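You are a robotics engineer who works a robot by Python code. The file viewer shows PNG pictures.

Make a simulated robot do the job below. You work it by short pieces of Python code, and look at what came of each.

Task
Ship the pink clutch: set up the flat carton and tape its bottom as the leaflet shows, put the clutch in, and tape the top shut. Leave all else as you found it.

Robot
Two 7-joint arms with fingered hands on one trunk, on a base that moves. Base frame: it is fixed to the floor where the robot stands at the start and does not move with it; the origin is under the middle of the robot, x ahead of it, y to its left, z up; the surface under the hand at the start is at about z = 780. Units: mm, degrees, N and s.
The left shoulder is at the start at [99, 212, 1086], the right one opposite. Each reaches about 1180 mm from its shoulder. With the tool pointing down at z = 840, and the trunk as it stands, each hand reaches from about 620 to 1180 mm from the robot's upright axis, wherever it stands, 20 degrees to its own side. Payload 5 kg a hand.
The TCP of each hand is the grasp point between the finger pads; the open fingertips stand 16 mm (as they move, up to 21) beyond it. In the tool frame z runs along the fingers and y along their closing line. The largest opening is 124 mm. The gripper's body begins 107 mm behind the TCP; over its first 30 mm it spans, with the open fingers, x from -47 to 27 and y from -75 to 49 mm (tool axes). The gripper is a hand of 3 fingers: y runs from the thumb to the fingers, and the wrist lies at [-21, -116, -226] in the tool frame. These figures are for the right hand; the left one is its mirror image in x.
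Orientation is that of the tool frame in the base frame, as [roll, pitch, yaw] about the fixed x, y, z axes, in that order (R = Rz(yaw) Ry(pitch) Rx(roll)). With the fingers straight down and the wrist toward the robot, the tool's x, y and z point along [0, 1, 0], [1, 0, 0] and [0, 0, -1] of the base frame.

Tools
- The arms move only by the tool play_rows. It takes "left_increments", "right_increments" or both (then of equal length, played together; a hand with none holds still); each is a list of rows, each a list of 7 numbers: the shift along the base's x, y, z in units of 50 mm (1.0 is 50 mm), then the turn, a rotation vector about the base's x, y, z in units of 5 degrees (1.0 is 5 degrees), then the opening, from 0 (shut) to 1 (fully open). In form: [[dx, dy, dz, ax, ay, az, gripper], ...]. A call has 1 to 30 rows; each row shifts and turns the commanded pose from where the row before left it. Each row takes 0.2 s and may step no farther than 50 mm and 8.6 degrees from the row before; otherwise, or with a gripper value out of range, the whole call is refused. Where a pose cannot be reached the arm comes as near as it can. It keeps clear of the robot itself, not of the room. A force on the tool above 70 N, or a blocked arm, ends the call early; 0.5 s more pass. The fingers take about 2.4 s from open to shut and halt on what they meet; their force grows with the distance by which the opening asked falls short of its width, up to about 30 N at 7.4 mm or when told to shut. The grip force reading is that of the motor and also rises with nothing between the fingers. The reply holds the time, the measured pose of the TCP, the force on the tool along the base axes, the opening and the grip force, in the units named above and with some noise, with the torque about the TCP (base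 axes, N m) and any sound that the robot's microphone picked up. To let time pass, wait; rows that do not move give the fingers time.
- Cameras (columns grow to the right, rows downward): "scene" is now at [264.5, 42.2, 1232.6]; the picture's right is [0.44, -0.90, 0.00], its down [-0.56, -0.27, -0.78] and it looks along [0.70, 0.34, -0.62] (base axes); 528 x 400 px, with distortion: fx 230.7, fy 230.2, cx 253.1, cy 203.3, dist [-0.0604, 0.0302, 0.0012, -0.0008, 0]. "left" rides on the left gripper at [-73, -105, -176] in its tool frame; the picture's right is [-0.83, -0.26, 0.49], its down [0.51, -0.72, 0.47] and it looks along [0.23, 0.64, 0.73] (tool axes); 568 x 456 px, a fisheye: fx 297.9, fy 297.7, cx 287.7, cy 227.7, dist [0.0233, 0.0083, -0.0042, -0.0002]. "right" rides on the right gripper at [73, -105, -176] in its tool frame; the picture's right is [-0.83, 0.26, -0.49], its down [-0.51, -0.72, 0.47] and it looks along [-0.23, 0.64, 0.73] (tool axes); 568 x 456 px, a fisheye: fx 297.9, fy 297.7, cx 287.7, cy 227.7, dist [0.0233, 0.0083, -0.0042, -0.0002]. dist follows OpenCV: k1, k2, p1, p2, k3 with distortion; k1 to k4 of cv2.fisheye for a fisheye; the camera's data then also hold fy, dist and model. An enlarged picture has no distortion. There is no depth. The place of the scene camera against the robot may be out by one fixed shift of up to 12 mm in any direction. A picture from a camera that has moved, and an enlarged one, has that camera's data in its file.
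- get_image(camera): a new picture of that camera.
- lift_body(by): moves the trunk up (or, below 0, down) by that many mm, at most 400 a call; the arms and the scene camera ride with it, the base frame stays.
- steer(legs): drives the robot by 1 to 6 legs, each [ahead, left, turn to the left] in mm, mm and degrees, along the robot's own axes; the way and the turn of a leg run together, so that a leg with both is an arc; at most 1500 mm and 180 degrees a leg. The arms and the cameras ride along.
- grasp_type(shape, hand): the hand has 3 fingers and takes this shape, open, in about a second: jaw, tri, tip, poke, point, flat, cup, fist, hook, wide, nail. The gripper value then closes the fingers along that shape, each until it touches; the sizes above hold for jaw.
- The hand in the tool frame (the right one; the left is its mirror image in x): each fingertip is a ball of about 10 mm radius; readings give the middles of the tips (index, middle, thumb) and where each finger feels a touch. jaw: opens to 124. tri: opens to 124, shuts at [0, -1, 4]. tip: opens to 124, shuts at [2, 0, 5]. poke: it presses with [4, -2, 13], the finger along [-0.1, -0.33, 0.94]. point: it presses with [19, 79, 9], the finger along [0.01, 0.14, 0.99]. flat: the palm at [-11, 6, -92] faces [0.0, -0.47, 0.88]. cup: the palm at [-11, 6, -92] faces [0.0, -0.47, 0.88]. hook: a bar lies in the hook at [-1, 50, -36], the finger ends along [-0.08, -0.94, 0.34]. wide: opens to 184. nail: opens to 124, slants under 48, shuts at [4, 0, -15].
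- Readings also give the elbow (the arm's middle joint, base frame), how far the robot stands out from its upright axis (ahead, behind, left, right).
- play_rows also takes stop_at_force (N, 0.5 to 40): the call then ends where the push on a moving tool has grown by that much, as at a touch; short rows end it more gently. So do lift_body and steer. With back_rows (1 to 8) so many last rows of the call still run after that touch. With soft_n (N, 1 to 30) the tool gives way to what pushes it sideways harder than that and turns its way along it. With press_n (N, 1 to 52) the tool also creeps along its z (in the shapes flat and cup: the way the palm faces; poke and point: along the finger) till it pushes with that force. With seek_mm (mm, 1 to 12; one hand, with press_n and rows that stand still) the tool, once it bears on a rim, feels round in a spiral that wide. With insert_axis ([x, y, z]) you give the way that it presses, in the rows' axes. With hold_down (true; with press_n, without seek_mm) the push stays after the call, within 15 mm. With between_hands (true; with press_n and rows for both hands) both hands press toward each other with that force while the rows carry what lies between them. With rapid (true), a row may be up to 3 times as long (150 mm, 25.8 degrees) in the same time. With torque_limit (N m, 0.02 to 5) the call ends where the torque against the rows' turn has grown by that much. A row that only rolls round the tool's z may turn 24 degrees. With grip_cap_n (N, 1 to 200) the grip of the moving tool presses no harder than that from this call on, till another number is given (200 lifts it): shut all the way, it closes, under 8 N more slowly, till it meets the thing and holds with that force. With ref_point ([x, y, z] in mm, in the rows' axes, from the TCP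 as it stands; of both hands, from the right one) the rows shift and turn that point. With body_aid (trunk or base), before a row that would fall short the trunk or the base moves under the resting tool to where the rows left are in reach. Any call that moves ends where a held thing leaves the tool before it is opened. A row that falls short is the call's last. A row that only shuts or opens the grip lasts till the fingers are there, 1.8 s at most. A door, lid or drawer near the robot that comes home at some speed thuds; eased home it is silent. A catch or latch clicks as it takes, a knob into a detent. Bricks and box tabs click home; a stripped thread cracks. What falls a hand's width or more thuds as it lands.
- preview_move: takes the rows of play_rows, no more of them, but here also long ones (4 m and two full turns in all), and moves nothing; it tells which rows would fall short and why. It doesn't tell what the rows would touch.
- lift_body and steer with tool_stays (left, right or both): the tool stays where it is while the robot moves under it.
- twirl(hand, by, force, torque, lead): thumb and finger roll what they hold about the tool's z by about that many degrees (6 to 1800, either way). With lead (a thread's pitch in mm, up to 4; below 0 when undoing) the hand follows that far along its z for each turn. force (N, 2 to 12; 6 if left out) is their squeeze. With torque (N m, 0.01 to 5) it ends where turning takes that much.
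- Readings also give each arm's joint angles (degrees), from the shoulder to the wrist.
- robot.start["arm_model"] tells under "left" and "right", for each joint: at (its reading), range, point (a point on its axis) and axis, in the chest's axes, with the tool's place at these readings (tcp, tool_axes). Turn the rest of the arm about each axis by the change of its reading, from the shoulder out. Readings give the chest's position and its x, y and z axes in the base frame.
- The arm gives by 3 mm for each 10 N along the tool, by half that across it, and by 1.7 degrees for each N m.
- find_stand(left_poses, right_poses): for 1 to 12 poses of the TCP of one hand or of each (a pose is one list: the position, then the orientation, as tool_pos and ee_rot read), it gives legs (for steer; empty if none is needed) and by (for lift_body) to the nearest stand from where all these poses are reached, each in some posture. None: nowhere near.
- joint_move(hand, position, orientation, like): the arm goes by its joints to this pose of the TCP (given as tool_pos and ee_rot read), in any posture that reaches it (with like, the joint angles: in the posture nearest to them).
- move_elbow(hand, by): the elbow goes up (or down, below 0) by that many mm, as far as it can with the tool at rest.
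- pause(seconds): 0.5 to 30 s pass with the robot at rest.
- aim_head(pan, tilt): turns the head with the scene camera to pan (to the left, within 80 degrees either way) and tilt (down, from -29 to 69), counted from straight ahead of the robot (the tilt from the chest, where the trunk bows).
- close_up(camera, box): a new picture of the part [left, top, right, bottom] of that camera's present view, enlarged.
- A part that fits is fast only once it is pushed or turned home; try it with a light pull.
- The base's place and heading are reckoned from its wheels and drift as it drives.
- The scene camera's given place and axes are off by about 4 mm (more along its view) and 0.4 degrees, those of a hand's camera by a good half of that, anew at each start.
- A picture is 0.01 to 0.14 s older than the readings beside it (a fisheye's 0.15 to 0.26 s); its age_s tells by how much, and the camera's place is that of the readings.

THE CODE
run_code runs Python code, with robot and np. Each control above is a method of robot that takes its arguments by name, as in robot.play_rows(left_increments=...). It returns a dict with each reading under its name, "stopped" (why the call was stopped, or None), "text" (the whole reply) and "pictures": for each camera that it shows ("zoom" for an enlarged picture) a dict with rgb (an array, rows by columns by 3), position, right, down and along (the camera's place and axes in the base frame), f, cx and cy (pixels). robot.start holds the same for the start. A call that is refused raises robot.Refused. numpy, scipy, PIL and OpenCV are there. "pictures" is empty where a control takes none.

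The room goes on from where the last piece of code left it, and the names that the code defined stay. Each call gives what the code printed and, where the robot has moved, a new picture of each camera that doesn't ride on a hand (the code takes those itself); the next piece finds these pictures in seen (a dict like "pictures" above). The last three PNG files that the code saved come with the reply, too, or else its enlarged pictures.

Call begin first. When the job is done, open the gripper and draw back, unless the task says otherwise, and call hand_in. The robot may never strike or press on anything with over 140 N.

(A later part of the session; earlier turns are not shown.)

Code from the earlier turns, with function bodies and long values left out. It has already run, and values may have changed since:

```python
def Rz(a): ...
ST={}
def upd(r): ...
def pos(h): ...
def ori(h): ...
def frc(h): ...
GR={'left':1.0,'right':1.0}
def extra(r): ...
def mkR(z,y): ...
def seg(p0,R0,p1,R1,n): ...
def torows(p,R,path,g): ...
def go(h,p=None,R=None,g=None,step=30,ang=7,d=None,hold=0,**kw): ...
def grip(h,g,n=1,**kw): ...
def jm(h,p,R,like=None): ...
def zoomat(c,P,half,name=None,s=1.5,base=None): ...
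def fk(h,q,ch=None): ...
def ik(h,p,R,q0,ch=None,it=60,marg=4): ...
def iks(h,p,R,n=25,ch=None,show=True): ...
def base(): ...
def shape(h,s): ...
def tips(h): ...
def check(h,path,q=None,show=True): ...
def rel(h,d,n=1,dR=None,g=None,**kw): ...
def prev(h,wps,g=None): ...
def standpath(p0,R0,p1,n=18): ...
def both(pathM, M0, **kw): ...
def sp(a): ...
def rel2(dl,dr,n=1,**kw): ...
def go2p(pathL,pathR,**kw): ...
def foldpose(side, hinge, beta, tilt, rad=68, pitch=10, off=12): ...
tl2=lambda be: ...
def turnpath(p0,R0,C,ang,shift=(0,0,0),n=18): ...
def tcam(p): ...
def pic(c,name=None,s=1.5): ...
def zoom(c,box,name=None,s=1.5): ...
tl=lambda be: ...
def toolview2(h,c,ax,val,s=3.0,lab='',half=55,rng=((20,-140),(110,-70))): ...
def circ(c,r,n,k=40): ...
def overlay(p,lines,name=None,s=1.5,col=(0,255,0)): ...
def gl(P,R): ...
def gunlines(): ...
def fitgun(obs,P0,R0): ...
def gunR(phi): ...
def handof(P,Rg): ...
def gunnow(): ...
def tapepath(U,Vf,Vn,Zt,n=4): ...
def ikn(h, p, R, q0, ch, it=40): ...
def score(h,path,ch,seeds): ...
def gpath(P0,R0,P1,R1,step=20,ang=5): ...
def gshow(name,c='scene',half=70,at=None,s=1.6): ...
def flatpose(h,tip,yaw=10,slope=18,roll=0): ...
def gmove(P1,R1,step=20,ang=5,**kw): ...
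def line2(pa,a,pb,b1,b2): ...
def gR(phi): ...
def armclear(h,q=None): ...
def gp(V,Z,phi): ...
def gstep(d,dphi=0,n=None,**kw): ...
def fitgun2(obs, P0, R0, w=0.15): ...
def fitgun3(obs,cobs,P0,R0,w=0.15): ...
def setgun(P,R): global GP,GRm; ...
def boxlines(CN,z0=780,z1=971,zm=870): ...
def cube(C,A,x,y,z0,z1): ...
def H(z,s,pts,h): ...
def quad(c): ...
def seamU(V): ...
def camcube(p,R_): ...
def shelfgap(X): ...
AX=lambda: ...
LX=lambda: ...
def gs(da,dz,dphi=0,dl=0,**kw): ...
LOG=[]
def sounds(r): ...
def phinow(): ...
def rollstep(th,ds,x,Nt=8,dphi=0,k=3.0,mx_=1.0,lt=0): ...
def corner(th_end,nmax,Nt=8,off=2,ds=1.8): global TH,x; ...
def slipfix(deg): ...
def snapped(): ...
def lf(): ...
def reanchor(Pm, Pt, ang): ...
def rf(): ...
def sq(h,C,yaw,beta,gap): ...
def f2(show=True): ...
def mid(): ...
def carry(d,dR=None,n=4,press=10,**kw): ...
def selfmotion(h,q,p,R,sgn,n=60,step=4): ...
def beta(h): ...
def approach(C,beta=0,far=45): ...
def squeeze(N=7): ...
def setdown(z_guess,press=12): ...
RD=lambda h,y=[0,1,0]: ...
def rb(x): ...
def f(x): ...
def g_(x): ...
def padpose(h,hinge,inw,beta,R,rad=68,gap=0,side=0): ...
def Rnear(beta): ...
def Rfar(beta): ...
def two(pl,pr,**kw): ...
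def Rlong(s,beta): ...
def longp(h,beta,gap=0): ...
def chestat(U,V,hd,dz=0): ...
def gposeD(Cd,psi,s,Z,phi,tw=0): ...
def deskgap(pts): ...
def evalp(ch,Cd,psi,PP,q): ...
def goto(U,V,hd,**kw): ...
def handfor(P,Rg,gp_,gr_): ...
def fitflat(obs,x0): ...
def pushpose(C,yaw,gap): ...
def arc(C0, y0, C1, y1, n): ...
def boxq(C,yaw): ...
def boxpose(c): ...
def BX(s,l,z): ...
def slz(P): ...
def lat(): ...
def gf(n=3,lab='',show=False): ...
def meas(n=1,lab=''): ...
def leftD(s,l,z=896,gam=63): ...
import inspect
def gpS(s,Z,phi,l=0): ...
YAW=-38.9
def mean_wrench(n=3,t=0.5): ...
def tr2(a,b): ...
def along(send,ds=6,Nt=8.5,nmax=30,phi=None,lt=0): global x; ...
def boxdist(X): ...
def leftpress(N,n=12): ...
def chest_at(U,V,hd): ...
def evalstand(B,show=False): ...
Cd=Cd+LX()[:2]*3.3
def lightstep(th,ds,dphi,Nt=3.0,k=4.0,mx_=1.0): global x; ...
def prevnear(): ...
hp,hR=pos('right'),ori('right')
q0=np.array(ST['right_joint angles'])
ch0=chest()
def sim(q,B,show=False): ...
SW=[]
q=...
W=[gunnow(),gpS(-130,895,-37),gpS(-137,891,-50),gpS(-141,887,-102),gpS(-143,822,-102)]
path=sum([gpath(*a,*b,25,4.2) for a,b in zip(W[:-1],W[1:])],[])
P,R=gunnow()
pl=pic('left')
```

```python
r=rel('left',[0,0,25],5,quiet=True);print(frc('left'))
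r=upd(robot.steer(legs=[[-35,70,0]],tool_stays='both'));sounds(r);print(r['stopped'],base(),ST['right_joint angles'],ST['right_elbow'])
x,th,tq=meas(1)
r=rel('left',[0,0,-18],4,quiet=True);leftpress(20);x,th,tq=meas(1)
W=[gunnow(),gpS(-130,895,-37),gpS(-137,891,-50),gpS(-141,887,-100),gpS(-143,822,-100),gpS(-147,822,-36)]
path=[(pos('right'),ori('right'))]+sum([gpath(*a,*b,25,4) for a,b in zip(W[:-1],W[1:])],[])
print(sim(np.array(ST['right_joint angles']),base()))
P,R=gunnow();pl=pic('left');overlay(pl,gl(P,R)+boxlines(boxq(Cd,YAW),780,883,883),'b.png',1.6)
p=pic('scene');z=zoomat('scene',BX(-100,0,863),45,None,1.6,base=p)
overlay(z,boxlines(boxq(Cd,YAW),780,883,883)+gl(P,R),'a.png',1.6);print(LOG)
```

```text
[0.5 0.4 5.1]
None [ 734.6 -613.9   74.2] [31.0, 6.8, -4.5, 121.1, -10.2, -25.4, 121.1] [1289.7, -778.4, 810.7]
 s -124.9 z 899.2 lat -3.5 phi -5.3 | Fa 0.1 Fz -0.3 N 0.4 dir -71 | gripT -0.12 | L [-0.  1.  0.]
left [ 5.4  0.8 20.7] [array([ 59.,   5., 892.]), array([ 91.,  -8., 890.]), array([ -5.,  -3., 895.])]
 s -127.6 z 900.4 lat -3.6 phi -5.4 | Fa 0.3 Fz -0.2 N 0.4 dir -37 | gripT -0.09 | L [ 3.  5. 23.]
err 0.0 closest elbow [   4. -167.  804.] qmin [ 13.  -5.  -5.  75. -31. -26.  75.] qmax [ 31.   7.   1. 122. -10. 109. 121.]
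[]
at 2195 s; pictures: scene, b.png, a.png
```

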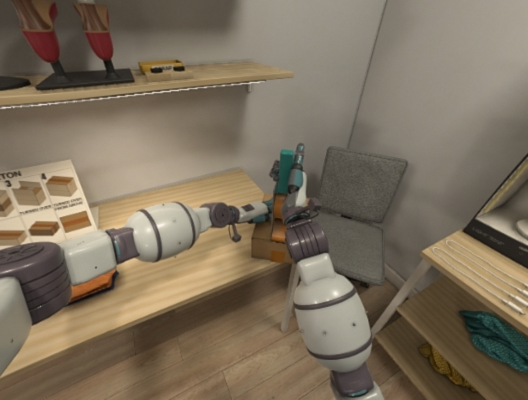

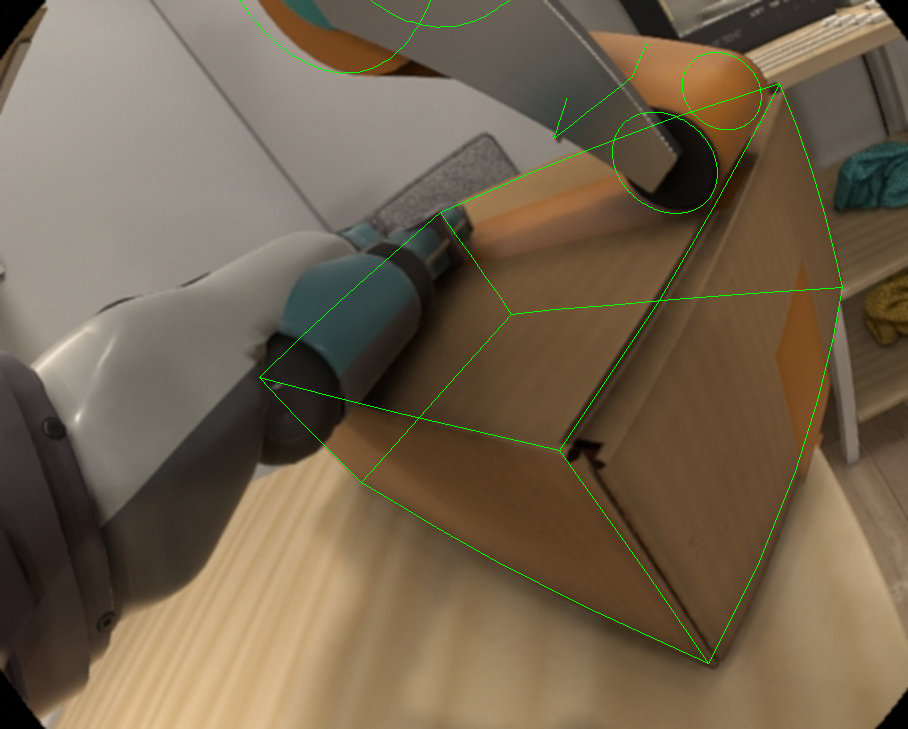

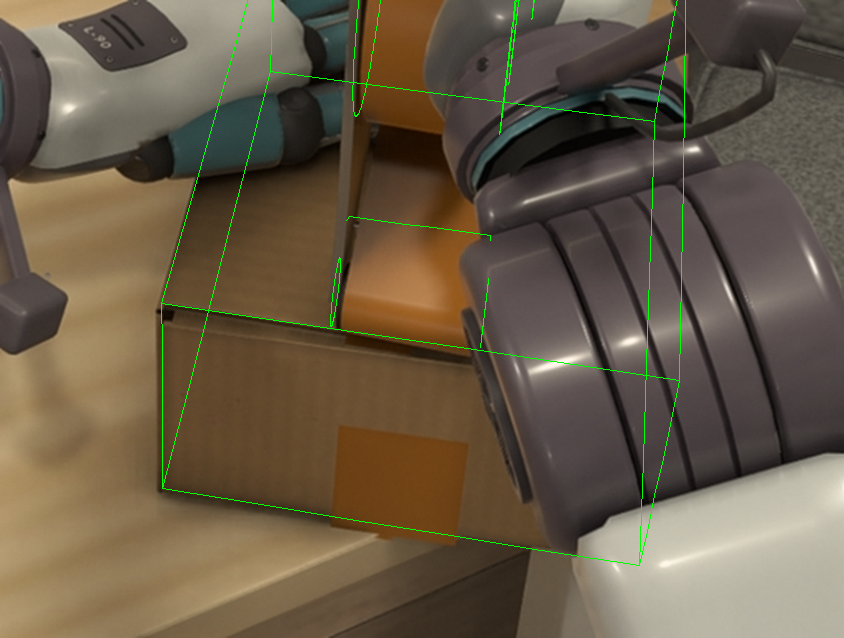

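```python
Cd=Cd-AX()[:2]*3-LX()[:2]*1.5
x,th,tq=meas(1)
for th_,ds_,dp_,N_ in ((90,1.5,-4,4),(90,1.5,-4,4),(90,1,-5,4),(90,0.5,-6,3.5),(95,1,-6,3),(100,1,-6,3),(108,1.5,-5,3),(115,2,-5,3)):
    if lightstep(th_,ds_,dp_,N_,k=3.5,mx_=1.2):print('break');break
P,R=gunnow();pl=pic('left');zl=zoomat('left',P+R@[0,0,-26],80,None,base=pl);overlay(zl,gl(P,R),'b.png',1.4);print(ST['right_joint angles'],LOG)
```

```text
s -124.3 z 900.2 lat -2.0 phi -5.4 | Fa 0.2 Fz -0.4 N 0.5 dir -66 | gripT -0.10 | L [ 3.  5. 22.]
 s -126.1 z 899.4 lat -0.2 phi -9.3 | Fa -0.0 Fz -0.2 N 0.2 dir 255 | gripT -0.10 | L [ 3.  4. 22.]
 s -126.9 z 896.9 lat 0.1 phi -13.2 | Fa 0.2 Fz -0.5 N 0.6 dir -64 | gripT -0.19 | L [ 3.  4. 21.]
 s -127.4 z 897.3 lat 0.3 phi -18.2 | Fa -0.0 Fz 0.4 N 0.4 dir 93 | gripT -0.19 | L [ 1.  3. 21.]
 s -129.8 z 895.3 lat 1.4 phi -24.0 | Fa -0.5 Fz 1.5 N 1.6 dir 109 | gripT -0.29 | L [ 3.  4. 22.]
 s -131.0 z 895.4 lat 0.8 phi -30.2 | Fa -0.1 Fz 0.8 N 0.8 dir 99 | gripT -0.40 | L [ 2.  3. 21.]
 s -132.9 z 894.0 lat -0.8 phi -35.8 | Fa -0.6 Fz 0.6 N 0.9 dir 134 | gripT -0.41 | L [ 2.  3. 22.]
 s -132.2 z 891.1 lat -0.9 phi -41.4 | Fa -1.0 Fz 0.7 N 1.2 dir 145 | gripT -0.44 | L [ 2.  3. 21.]
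 s -134.9 z 891.7 lat 1.8 phi -46.2 | Fa -1.0 Fz 1.8 N 2.1 dir 120 | gripT -0.34 | L [ 3.  3. 21.]
[15.3, -1.8, -2.5, 117.1, -17.9, 31.8, 103.9] []
at 2211 s; pictures: scene, b.png
```

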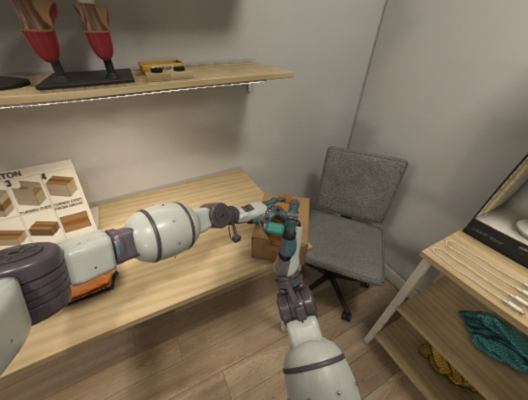

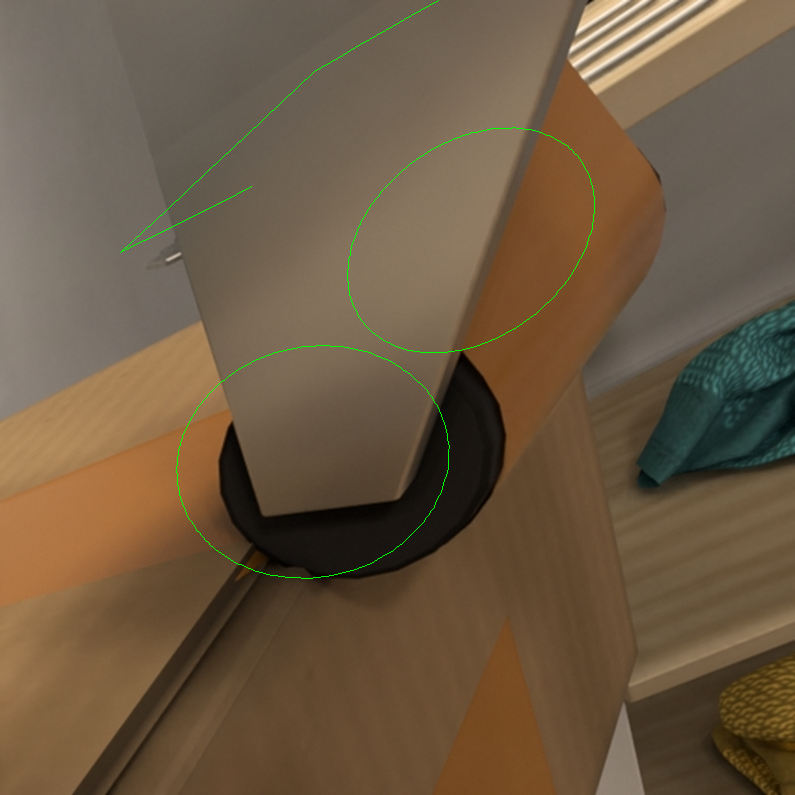

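```python
thf=128
for i in range(10):
    dp=max(-7,-100-phinow())
    if dp>-0.8:break
    ds_=0 if thf<140 else -1.0
    if lightstep(thf,ds_,dp,3.0,k=4,mx_=0.8):print('break');break
    if np.hypot(*x)>1.3: thf=0.5*thf+0.5*(np.degrees(np.arctan2(x[1],x[0]))%360)
    thf=float(np.clip(thf,105,165))
P,R=gunnow();pl=pic('left');zl=zoomat('left',P+R@[0,0,-26],80,None,base=pl);overlay(zl,gl(P,R),'b.png',1.4);overlay(pl,gl(P,R),'a.png',1.6);print(ST['right_joint angles'],LOG)
```

```text
s -137.0 z 891.6 lat -0.3 phi -53.1 | Fa -2.0 Fz 2.2 N 3.0 dir 132 | gripT -0.40 | L [ 1.  3. 20.]
 s -134.9 z 893.7 lat -0.6 phi -60.4 | Fa -3.0 Fz 3.4 N 4.5 dir 132 | gripT -0.23 | L [ 2.  4. 23.]
 s -135.1 z 893.3 lat 1.3 phi -67.4 | Fa -3.8 Fz 3.9 N 5.5 dir 135 | gripT -0.18 | L [ 3.  3. 22.]
 s -136.7 z 894.0 lat -0.1 phi -74.2 | Fa -3.2 Fz 2.8 N 4.3 dir 139 | gripT -0.18 | L [ 2.  3. 21.]
 s -137.0 z 894.8 lat 0.7 phi -81.7 | Fa -6.1 Fz 3.5 N 7.1 dir 150 | gripT -0.10 | L [ 2.  4. 21.]
 s -136.7 z 896.0 lat -0.4 phi -88.7 | Fa -3.8 Fz 2.5 N 4.5 dir 146 | gripT -0.13 | L [ 0.  1. 21.]
 s -135.1 z 897.3 lat 2.1 phi -95.9 | Fa -1.5 Fz 2.1 N 2.6 dir 126 | gripT 0.04 | L [ 0.  1. 20.]
 s -136.0 z 897.5 lat -2.4 phi -100.0 | Fa -2.4 Fz 2.0 N 3.1 dir 140 | gripT 0.05 | L [ 0.  3. 22.]
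[24.7, 14.6, -17.3, 87.0, -16.1, 93.9, 65.1] []
at 2228 s; pictures: scene, b.png, a.png
```

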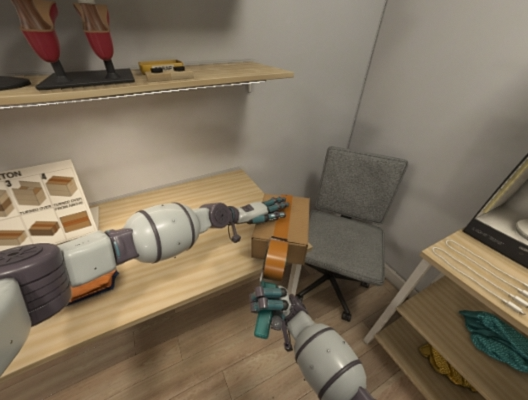

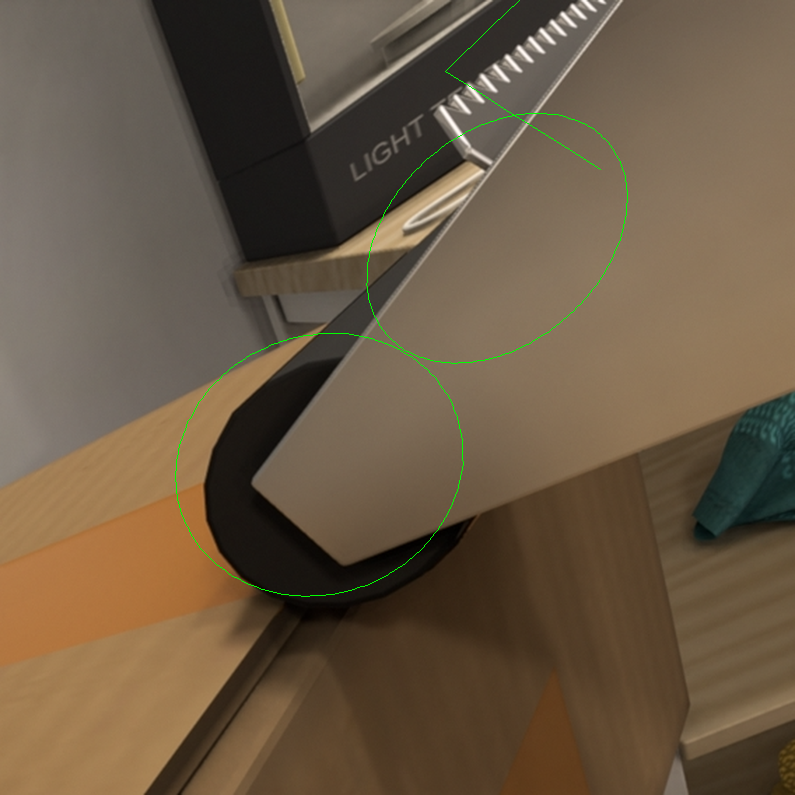

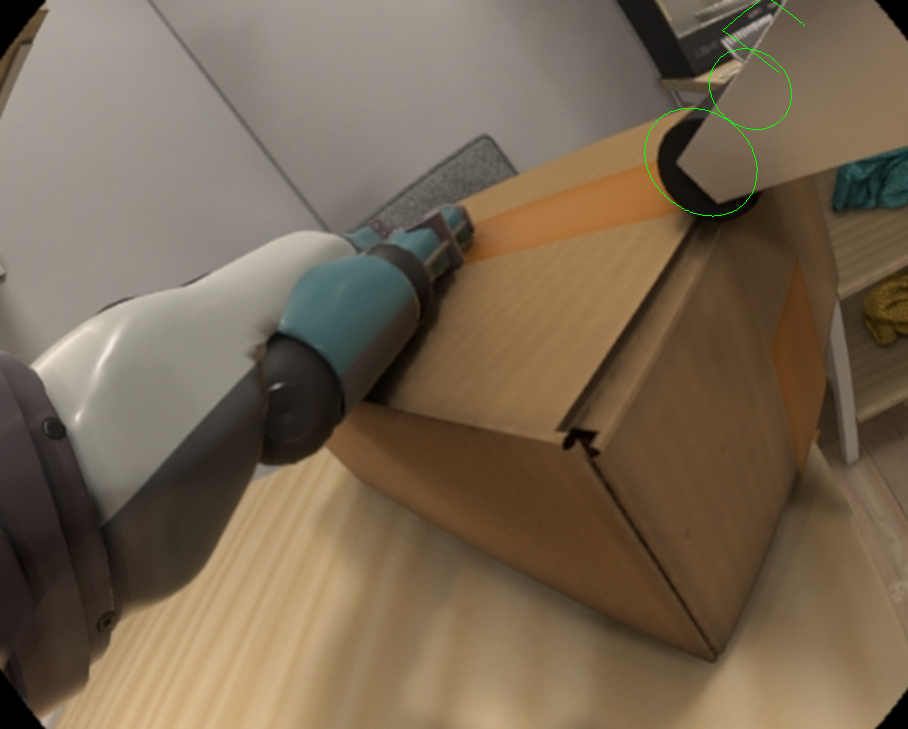

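```python
thf=138
for i in range(12):
    N_=3.5 if thf<155 else 7.5
    if lightstep(thf,1.6,0,N_,k=4.5,mx_=0.8):print('break');break
    if np.hypot(*x)>1.3: thf=0.4*thf+0.6*(np.degrees(np.arctan2(x[1],x[0]))%360+6)
    thf=float(np.clip(thf,115,180))
    if thf>175 and np.hypot(*x)>6.5:break
P,R=gunnow();pl=pic('left');overlay(pl,gl(P,R),'a.png',1.6);print(ST['right_joint angles'],LOG)
```

```text
s -136.4 z 896.6 lat -1.1 phi -100.0 | Fa -2.2 Fz 2.1 N 3.1 dir 137 | gripT 0.07 | L [ 0.  2. 21.]
 s -136.6 z 894.0 lat 0.0 phi -100.0 | Fa -1.7 Fz 1.6 N 2.4 dir 137 | gripT -0.01 | L [-1. -0. 20.]
 s -137.2 z 892.6 lat -1.3 phi -100.2 | Fa -1.8 Fz 2.2 N 2.9 dir 130 | gripT 0.09 | L [ 1.  1. 20.]
 s -140.1 z 892.8 lat -0.5 phi -100.3 | Fa -1.5 Fz 2.2 N 2.7 dir 125 | gripT 0.13 | L [ 1.  1. 21.]
 s -138.8 z 892.8 lat 0.7 phi -100.3 | Fa -2.0 Fz 2.3 N 3.0 dir 131 | gripT 0.12 | L [-0.  1. 20.]
 s -141.2 z 890.8 lat 0.4 phi -100.2 | Fa -2.0 Fz 2.3 N 3.0 dir 131 | gripT 0.13 | L [-0.  0. 20.]
 s -141.4 z 889.9 lat 1.2 phi -100.2 | Fa -2.6 Fz 2.4 N 3.5 dir 137 | gripT 0.14 | L [-0.  2. 22.]
 s -145.0 z 886.1 lat -0.6 phi -99.9 | Fa -3.5 Fz 1.7 N 3.9 dir 154 | gripT -0.01 | L [-0.  1. 20.]
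   >> heard: rip
 s -144.2 z 882.9 lat -0.1 phi -99.4 | Fa -3.7 Fz 0.4 N 3.7 dir 174 | gripT -0.28 | L [ 1.  1. 20.]
 s -143.6 z 880.6 lat 2.1 phi -99.3 | Fa -4.6 Fz 0.4 N 4.7 dir 175 | gripT -0.29 | L [ 1.  1. 21.]
 s -143.3 z 878.8 lat -0.0 phi -99.3 | Fa -5.3 Fz 0.5 N 5.3 dir 175 | gripT -0.25 | L [-0.  1. 20.]
 s -144.3 z 878.1 lat -0.3 phi -99.3 | Fa -5.1 Fz 0.8 N 5.2 dir 171 | gripT -0.27 | L [ 0.  1. 20.]
[23.9, 14.2, -17.7, 85.5, -16.1, 95.2, 64.0] [('heard: rip', [1107.8, -20.0, 883.6])]
at 2247 s; pictures: scene, a.png
```

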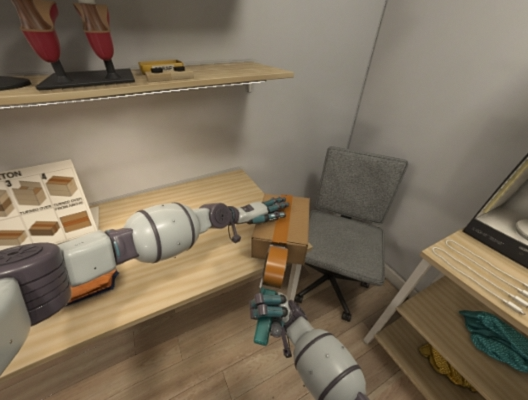

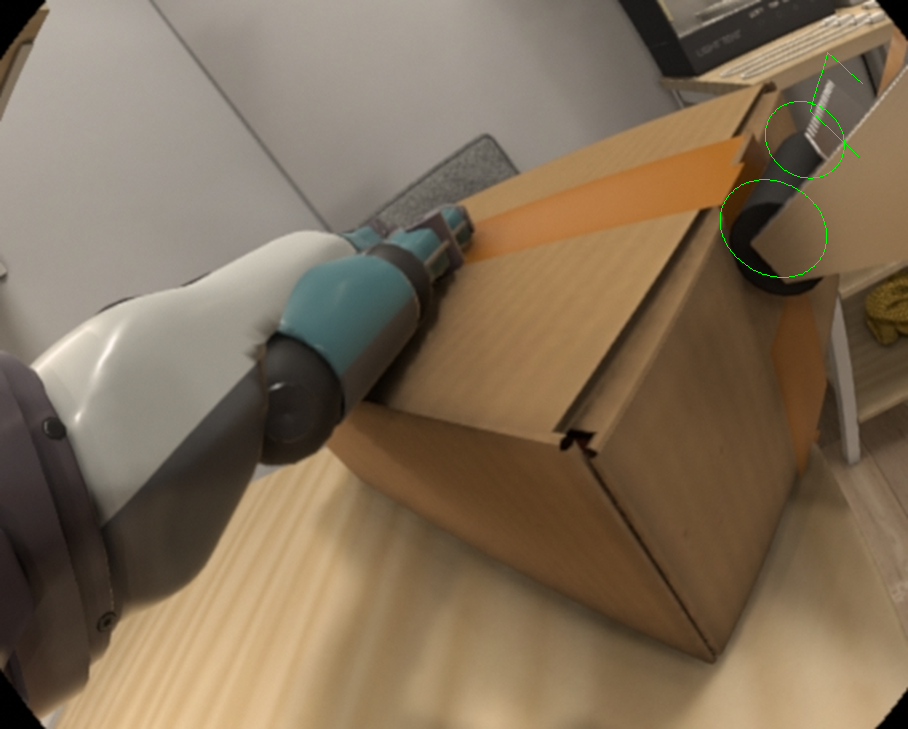

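```python
for i in range(30):
    n_=len(LOG)
    r=rollstep(180,(3.0 if n_<2 else 2.2) if -x[0]>6.5 else 0,x,Nt=8.2,k=5,mx_=0.8);x,th,tq=meas(1)
    if r['stopped'] or snapped() or abs(tq)>0.62 or -x[0]>14 or gunnow()[0][2]<832: print('break');break
    if len(LOG)>=3:break
x,th,tq=meas(2)
P,R=gunnow();pl=pic('left');overlay(pl,gl(P,R),'a.png',1.6);print(ST['right_joint angles'],LOG)
```

```text
s -143.6 z 876.9 lat 0.6 phi -99.2 | Fa -6.9 Fz 0.7 N 6.9 dir 174 | gripT -0.26 | L [ 1.  2. 21.]
 s -142.8 z 874.2 lat 0.0 phi -99.2 | Fa -8.1 Fz 0.6 N 8.1 dir 176 | gripT -0.30 | L [ 1.  2. 20.]
   >> heard: rip
 s -143.6 z 871.3 lat 0.9 phi -99.2 | Fa -8.1 Fz 0.8 N 8.1 dir 175 | gripT -0.25 | L [ 0.  1. 20.]
 s -144.2 z 869.9 lat -0.4 phi -99.2 | Fa -7.6 Fz 1.1 N 7.6 dir 172 | gripT -0.27 | L [-0.  2. 20.]
 s -143.5 z 866.9 lat 0.8 phi -99.3 | Fa -8.1 Fz 1.2 N 8.2 dir 171 | gripT -0.21 | L [ 1.  1. 20.]
 s -143.8 z 863.7 lat -0.1 phi -99.1 | Fa -6.8 Fz 0.5 N 6.9 dir 176 | gripT -0.28 | L [ 1.  1. 19.]
 s -143.5 z 862.4 lat -0.2 phi -99.2 | Fa -8.3 Fz 0.7 N 8.3 dir 175 | gripT -0.19 | L [ 2.  1. 20.]
 s -144.2 z 859.1 lat -0.8 phi -99.1 | Fa -8.7 Fz 1.0 N 8.8 dir 174 | gripT -0.24 | L [ 1.  2. 20.]
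 s -144.1 z 859.7 lat 1.6 phi -99.3 | Fa -8.0 Fz 0.6 N 8.0 dir 176 | gripT -0.20 | L [ 1.  1. 21.]
 s -143.9 z 855.7 lat -0.5 phi -99.2 | Fa -7.3 Fz 0.2 N 7.3 dir 179 | gripT -0.28 | L [ 2.  2. 20.]
 s -143.7 z 853.9 lat 0.9 phi -99.2 | Fa -8.0 Fz 0.7 N 8.0 dir 175 | gripT -0.20 | L [ 0.  1. 21.]
   >> heard: rip
 s -143.1 z 851.1 lat -0.2 phi -99.1 | Fa -8.4 Fz 0.6 N 8.4 dir 176 | gripT -0.25 | L [ 1.  2. 21.]
 s -143.1 z 851.1 lat -0.2 phi -99.1 | Fa -8.7 Fz 0.7 N 8.8 dir 175 | gripT -0.26 | L [ 1.  2. 20.]
[24.6, 13.6, -18.2, 81.2, -16.5, 98.2, 62.5] [('heard: rip', [1107.8, -20.0, 883.6]), ('heard: rip', [1109.2, -20.7, 871.1]), ('heard: rip', [1108.2, -19.1, 850.9])]
at 2261 s; pictures: scene, a.png
```

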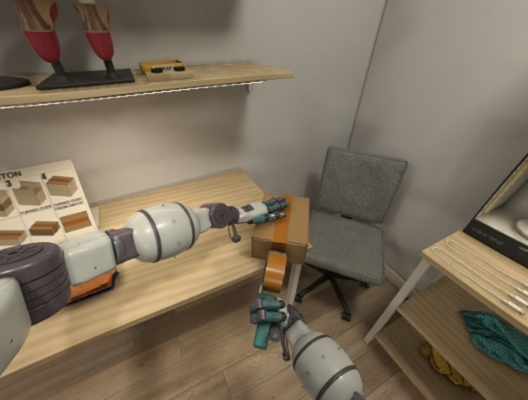

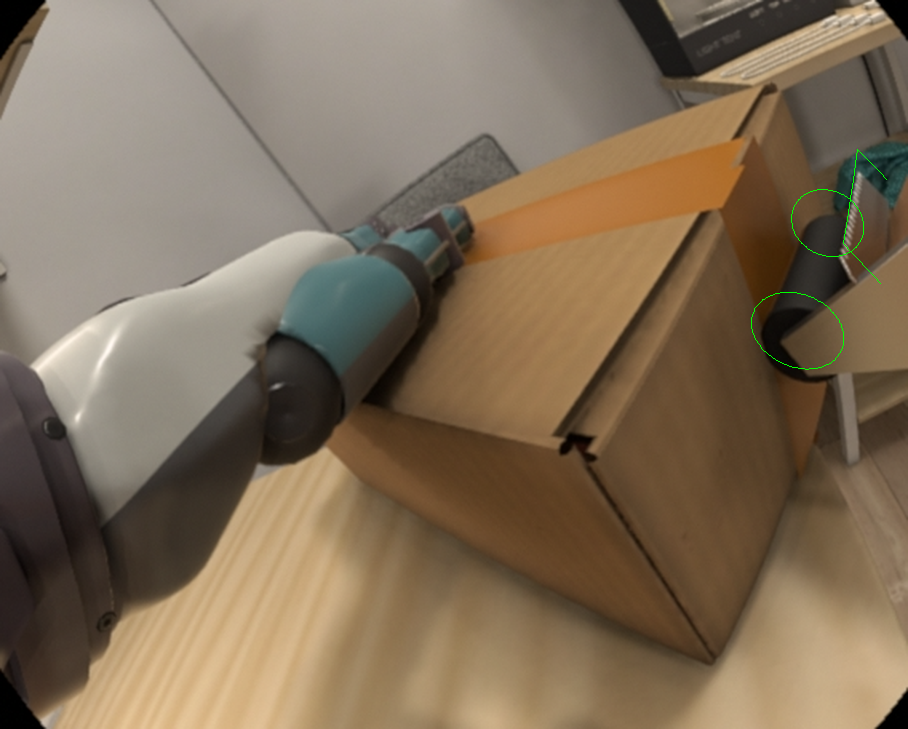

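```python
slipfix(-2.4);LOG.clear()
r=gs(-7,1.0);x,th,tq=meas(1)
for i in range(9):
    dp=min(8,-37-phinow())
    if dp<0.8:break
    S=slz(gunnow()[0])
    r=gs(np.clip(-150-S[0],-2,2),np.clip(843-S[2],-2,2),dphi=dp,dl=np.clip(-lat()*0.5,-1,1));x,th,tq=meas(1)
    if r['stopped'] or snapped() or np.hypot(*x)>6:print('break');break
P,R=gunnow();pl=pic('left');zl=zoomat('left',P+R@[0,0,-26],90,None,base=pl);overlay(zl,gl(P,R),'b.png',1.4);print(ST['right_joint angles'],LOG)
```

```text
GP [-202.2   -6.5 -158.8] GR [[0.05, -0.94, 0.34], [-0.89, 0.12, 0.44], [-0.45, -0.33, -0.83]]
[1108.4  -19.4  842. ] -96.7256536604855
 s -146.8 z 844.9 lat -2.8 phi -97.3 | Fa 0.9 Fz 0.3 N 1.0 dir 17 | gripT -0.41 | L [ 1.  2. 21.]
 s -149.2 z 843.5 lat -2.3 phi -89.4 | Fa -0.1 Fz 0.2 N 0.3 dir 121 | gripT -0.39 | L [ 0.  1. 21.]
 s -149.8 z 842.5 lat -1.0 phi -81.3 | Fa 0.5 Fz 0.5 N 0.7 dir 48 | gripT -0.38 | L [ 0.  1. 20.]
 s -150.0 z 842.8 lat -0.6 phi -73.3 | Fa 0.4 Fz 0.3 N 0.5 dir 38 | gripT -0.38 | L [ 1.  1. 20.]
 s -149.5 z 844.4 lat 2.8 phi -65.1 | Fa 0.6 Fz -0.1 N 0.6 dir -14 | gripT -0.37 | L [ 1. -0. 21.]
 s -152.4 z 842.4 lat -1.9 phi -57.4 | Fa -0.4 Fz 0.7 N 0.8 dir 121 | gripT -0.33 | L [ 0.  0. 21.]
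 s -149.2 z 843.5 lat 0.1 phi -49.2 | Fa -0.2 Fz 0.4 N 0.4 dir 115 | gripT -0.35 | L [ 1.  1. 21.]
 s -150.4 z 841.8 lat -0.0 phi -41.2 | Fa 0.1 Fz 0.0 N 0.1 dir 10 | gripT -0.31 | L [-0.  1. 20.]
 s -147.9 z 842.7 lat -1.1 phi -37.1 | Fa -0.3 Fz 0.5 N 0.6 dir 119 | gripT -0.28 | L [-0. -0. 20.]
[15.9, 10.7, -11.7, 115.3, 17.7, 28.7, 75.6] []
at 2276 s; pictures: scene, b.png
```

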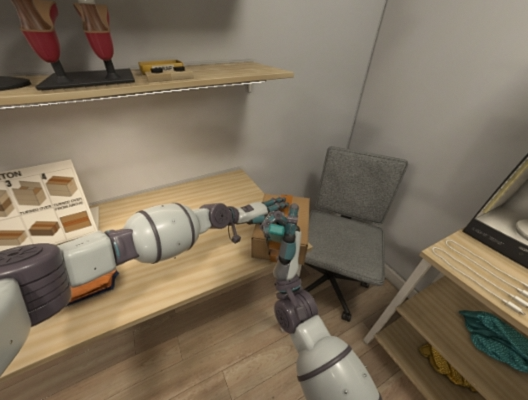

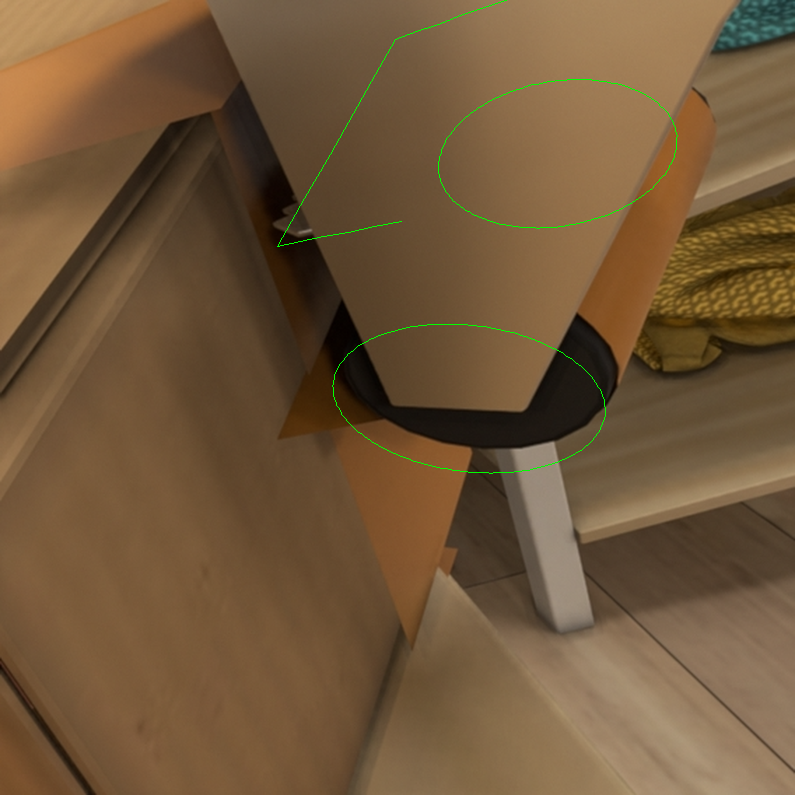

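```python
for i in range(12):
    r=gs(1.0,0);x,th,tq=meas(1)
    if r['stopped'] or snapped() or np.hypot(*x)>5:break
print(LOG)
if snapped():
    r=gs(-14,0,n=4);x,th,tq=meas(1)
P,R=gunnow();pl=pic('left');zl=zoomat('left',P+R@[0,0,-26],90,'b.png',1.4,base=pl);print(LOG)
```

```text
s -148.0 z 843.2 lat -0.2 phi -36.9 | Fa 0.5 Fz 0.0 N 0.5 dir 3 | gripT -0.31 | L [ 2.  2. 22.]
 s -148.1 z 843.2 lat -0.2 phi -36.9 | Fa 0.5 Fz -0.2 N 0.6 dir -20 | gripT -0.32 | L [ 0.  1. 20.]
 s -147.5 z 843.9 lat 0.3 phi -37.1 | Fa -0.2 Fz 0.5 N 0.6 dir 116 | gripT -0.24 | L [ 0. -0. 21.]
 s -146.3 z 843.1 lat 0.9 phi -36.7 | Fa -0.3 Fz -0.7 N 0.8 dir 244 | gripT -0.45 | L [-1. -0. 20.]
 s -147.4 z 842.7 lat 0.6 phi -36.6 | Fa -1.5 Fz 1.2 N 1.9 dir 140 | gripT -0.45 | L [-0.  1. 20.]
   >> heard: snap
 s -145.0 z 842.9 lat 0.3 phi -36.6 | Fa -1.2 Fz 0.6 N 1.4 dir 154 | gripT -0.54 | L [ 0.  0. 22.]
[('heard: snap', [1106.8, -22.5, 843.2])]
 s -156.9 z 842.7 lat 0.0 phi -37.0 | Fa 0.3 Fz 0.2 N 0.3 dir 41 | gripT -0.32 | L [ 1.  1. 21.]
[('heard: snap', [1106.8, -22.5, 843.2])]
at 2285 s; pictures: scene, b.png
```

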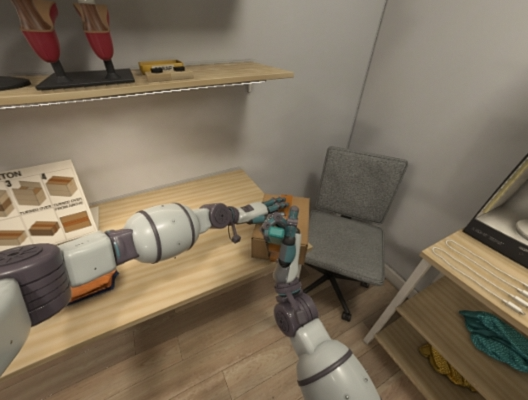

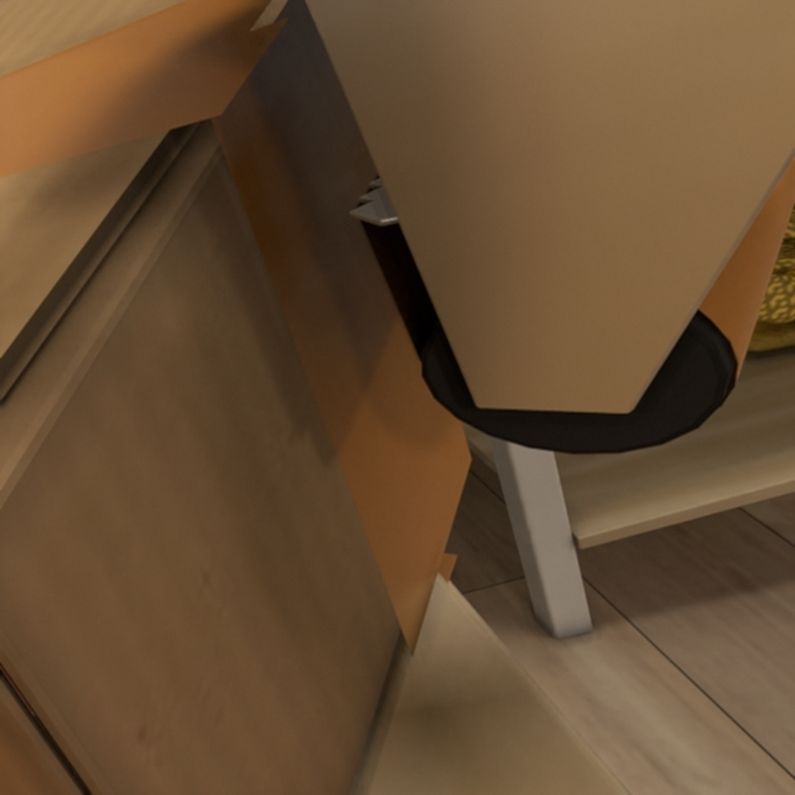

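```python
r=gmove(*gpS(-170,860,-37,20),quiet=True);print(r['stopped'])
r=gmove(*gpS(-170,960,-30,200),quiet=True);print(r['stopped']);extra(r)
r=rel('left',[0,0,45],8,quiet=True);r=rel('left',[0,0,50]-LX()*120,8,quiet=True);print(frc('left'))
p=pic('scene');z=zoomat('scene',BX(0,0,850),50,'a.png',1.8,base=p);pl=pic('left','b.png',1.6);print(LOG)
```

```text
None
None
   >> left_touch: [[-15.4, 115.8, -23.3], [15.0, 128.3, -17.6], [-51.0, 64.0, -49.2]]
   >> right_touch: [[12.1, -6.6, -51.9], [-12.3, -7.7, -60.0], [32.5, -2.4, -79.8]]
   >> right joints allow a turn about the tool's z of: [40.0, -290.0]
[-0.4 -0.1  0.5]
[('heard: snap', [1106.8, -22.5, 843.2])]
at 2294 s; pictures: scene, a.png, b.png
```

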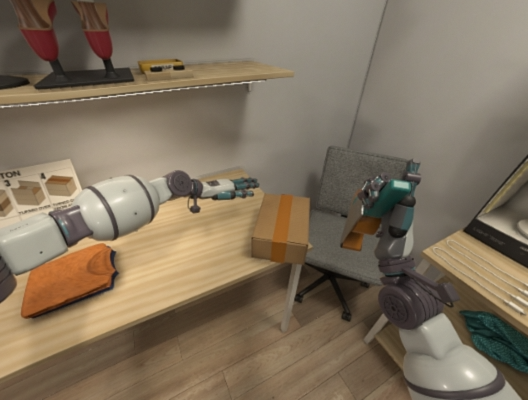

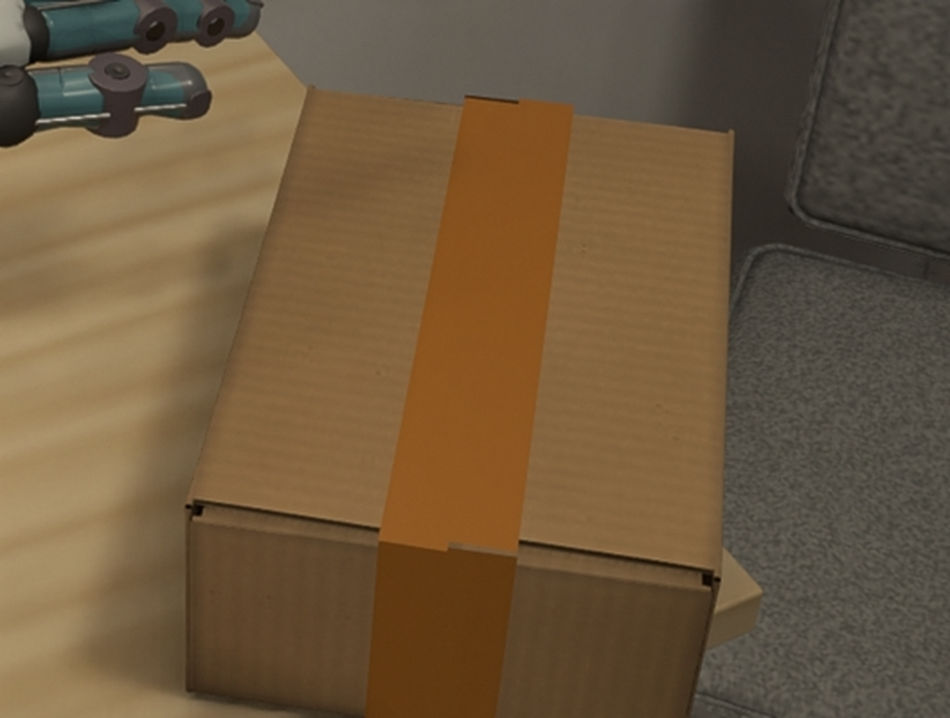

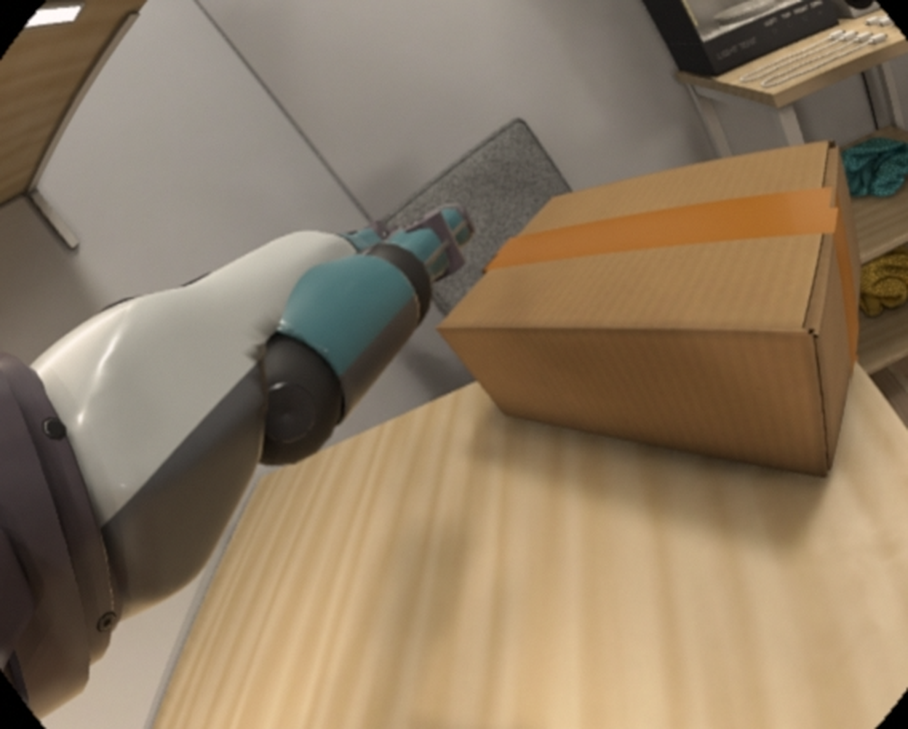

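```python
a=H(z,1.8,[(311,89),(733,132),(718,578),(187,507)],883);print(a,[slz(np.r_[x_,0])[:2].round(1) for x_ in a])
c=H(z,1.8,[(761,594)],780);print('desk corner',c)
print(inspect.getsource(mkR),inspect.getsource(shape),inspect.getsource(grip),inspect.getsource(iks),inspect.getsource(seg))
r=gmove(BX(-260,330,970),gR(-25),quiet=True);print(r['stopped'],ST['right_joint angles'],gunnow()[0],pos('right'))
def pullpose(C,yaw,gap,z=835):
    Q=Rz(yaw);return np.r_[C,0]+Q@[91.5+gap,0,0]+[0,0,z],np.column_stack([Q@[-1,0,0],Q@[0,1,0],[0,0,-1]])
print(ST['left_joint angles'],pos('left'))
```

```text
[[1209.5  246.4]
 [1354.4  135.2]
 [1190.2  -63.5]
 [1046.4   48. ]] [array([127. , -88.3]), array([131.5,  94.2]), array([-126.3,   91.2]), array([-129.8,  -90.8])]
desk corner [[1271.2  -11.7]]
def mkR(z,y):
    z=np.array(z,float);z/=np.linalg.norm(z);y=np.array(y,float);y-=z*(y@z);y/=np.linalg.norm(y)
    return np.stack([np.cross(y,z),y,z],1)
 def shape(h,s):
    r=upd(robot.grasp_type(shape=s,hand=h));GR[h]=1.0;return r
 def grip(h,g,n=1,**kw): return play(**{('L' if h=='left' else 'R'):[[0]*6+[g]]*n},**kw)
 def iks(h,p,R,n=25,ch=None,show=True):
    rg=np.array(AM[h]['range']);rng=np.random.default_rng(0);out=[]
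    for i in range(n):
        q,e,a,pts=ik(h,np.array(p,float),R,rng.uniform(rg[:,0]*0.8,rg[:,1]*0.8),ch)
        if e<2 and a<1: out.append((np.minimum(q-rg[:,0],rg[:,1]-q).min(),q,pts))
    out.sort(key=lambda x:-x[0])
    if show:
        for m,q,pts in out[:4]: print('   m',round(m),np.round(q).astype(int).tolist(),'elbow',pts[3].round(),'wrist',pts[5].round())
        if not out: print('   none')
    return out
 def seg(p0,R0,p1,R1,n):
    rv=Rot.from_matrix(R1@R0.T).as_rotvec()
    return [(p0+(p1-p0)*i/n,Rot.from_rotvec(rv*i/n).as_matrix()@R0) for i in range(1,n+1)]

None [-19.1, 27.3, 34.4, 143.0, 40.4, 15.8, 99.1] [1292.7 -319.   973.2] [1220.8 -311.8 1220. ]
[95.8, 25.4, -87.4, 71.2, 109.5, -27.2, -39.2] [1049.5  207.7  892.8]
at 2297 s; pictures: scene
```

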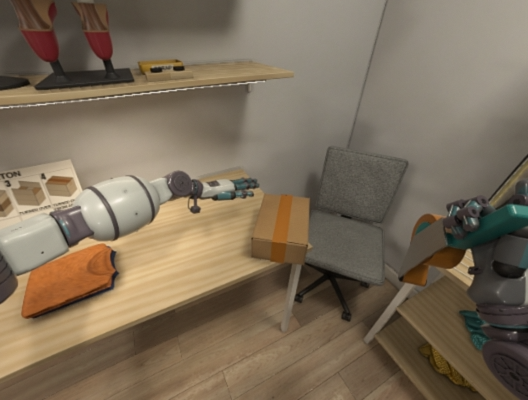

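```python
Cd=a.mean(0);YAW=-38.6
r=rel('left',[0,0,70],4,quiet=True);r=shape('left','jaw');r=grip('left',1.0,2,quiet=True)
print(pos('left'),ori('left').round(2),ST['left_joint angles'],tips('left').round())
def boxarc(C,y0,L1,L2,n1=14,n2=6):
    out=[];C=np.array(C,float)
    for i in range(n1):
        ym=y0*(1-(i+0.5)/n1);C=C-Rz(ym)[:2,0]*L1/n1;out.append((C.copy(),y0*(1-(i+1)/n1)))
    for i in range(n2):
        C=C-np.array([L2/n2,0]);out.append((C.copy(),0.0))
    return out
BA=boxarc(Cd,YAW,270,110);print(BA[13],BA[-1])
A0=pullpose(Cd,YAW,45,950);A1=pullpose(Cd,YAW,45,835)
Am=(np.r_[Cd-[60,0],960],pullpose(Cd,YAW,45,950)[1])
q=np.array(ST['left_joint angles'])
for nm,path in (('turn',seg(pos('left'),ori('left'),*Am,12)),('over',seg(*Am,*A0,5)),('down',seg(*A0,*A1,4)),('arc',[pullpose(C,y,12) for C,y in BA])):
    print(nm,end=' ');q,e,m=check('left',path,q)
iks('left',*A1);iks('left',*pullpose(*BA[-1],12))
```

```text
[1049.4  208.3  962.2] [[-0.2  0.9  0.3]
 [ 1.   0.2  0.1]
 [-0.   0.4 -0.9]] [102.4, 27.1, -89.5, 75.0, 109.1, -28.6, -32.8] [[1117.  213.  983.]
 [1112.  237.  984.]
 [ 983.  194.  935.]]
(array([950.1, 179.1]), -0.0) (array([840.1, 179.1]), 0.0)
turn check left err 0.1 margin 33 q [ 120.   10. -109.   85.   62.  -53.   68.] elbow [ 629.  -27. 1314.]
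over check left err 0.0 margin 12 q [ 116.  -11. -107.   68.   63.  -57.   70.] elbow [ 789.  -85. 1288.]
down check left err 0.0 margin 10 q [ 108.  -13. -113.   62.   57.  -51.   73.] elbow [ 805.  -98. 1219.]
arc check left err 0.2 margin 14 q [ 114.   21. -117.   89.   49.  -65.  102.] elbow [ 536.  -19. 1261.]
   m 12 [89, -11, -83, 62, -147, 65, -124] elbow [ 779. -123. 1087.] wrist [1218.  -71. 1061.]
   m 12 [87, -11, -79, 62, -150, 67, -127] elbow [ 779. -132. 1072.] wrist [1218.  -71. 1061.]
   m 12 [85, -11, -76, 62, 27, -68, 51] elbow [ 780. -140. 1059.] wrist [1218.  -71. 1061.]
   m 10 [107, -13, -111, 62, 56, -52, 72] elbow [ 802.  -97. 1210.] wrist [1218.  -71. 1061.]
   m 41 [101, 24, -98, 89, 40, -74, 92] elbow [ 504.  -32. 1171.] wrist [ 922.   63. 1061.]
   m 28 [76, 20, -62, 89, 19, -87, 70] elbow [ 514. -101. 1009.] wrist [ 922.   63. 1061.]
   m 25 [58, 3, -30, 89, -6, -90, 43] elbow [ 617. -213.  897.] wrist [ 922.   63. 1061.]
   m 19 [94, 25, -89, 89, -145, 78, -93] elbow [ 498.  -45. 1128.] wrist [ 922.   63. 1061.]
at 2300 s; pictures: scene
```

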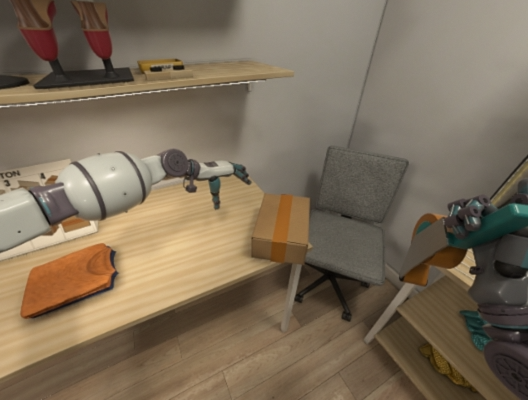

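```python
r=go('left',*Am,quiet=True);print(r['stopped'],ST['left_joint angles'])
r=upd(robot.move_elbow(hand='left',by=-120));print(r['stopped'],ST['left_joint angles'])
r=go('left',*A0,quiet=True);print(r['stopped'],ST['left_joint angles'],[slz(t).round() for t in tips('left')])
if np.linalg.norm(pos('left')-A0[0])<5:
    r=go('left',*A1,step=12,quiet=True,stop_at_force=4);print(r['stopped'],frc('left'),[slz(t).round() for t in tips('left')])
p=pic('scene');z=zoomat('scene',BX(0,50,850),70,'a.png',1.6,base=p);pl=pic('left','b.png',1.4)
```

```text
None [116.5, 10.4, -105.1, 85.5, 59.2, -55.5, 66.0]
None [99.9, 11.5, -83.2, 85.2, 47.1, -69.3, 54.2]
None [102.0, -9.0, -87.7, 68.1, 46.4, -68.7, 59.9] [array([ 70., 144., 946.]), array([ 70., 120., 945.]), array([-74., 135., 948.])]
None [ 0.2 -0.3 -0.2] [array([ 70., 145., 831.]), array([ 70., 122., 831.]), array([-74., 137., 834.])]
at 2312 s; pictures: scene, a.png, b.png
```

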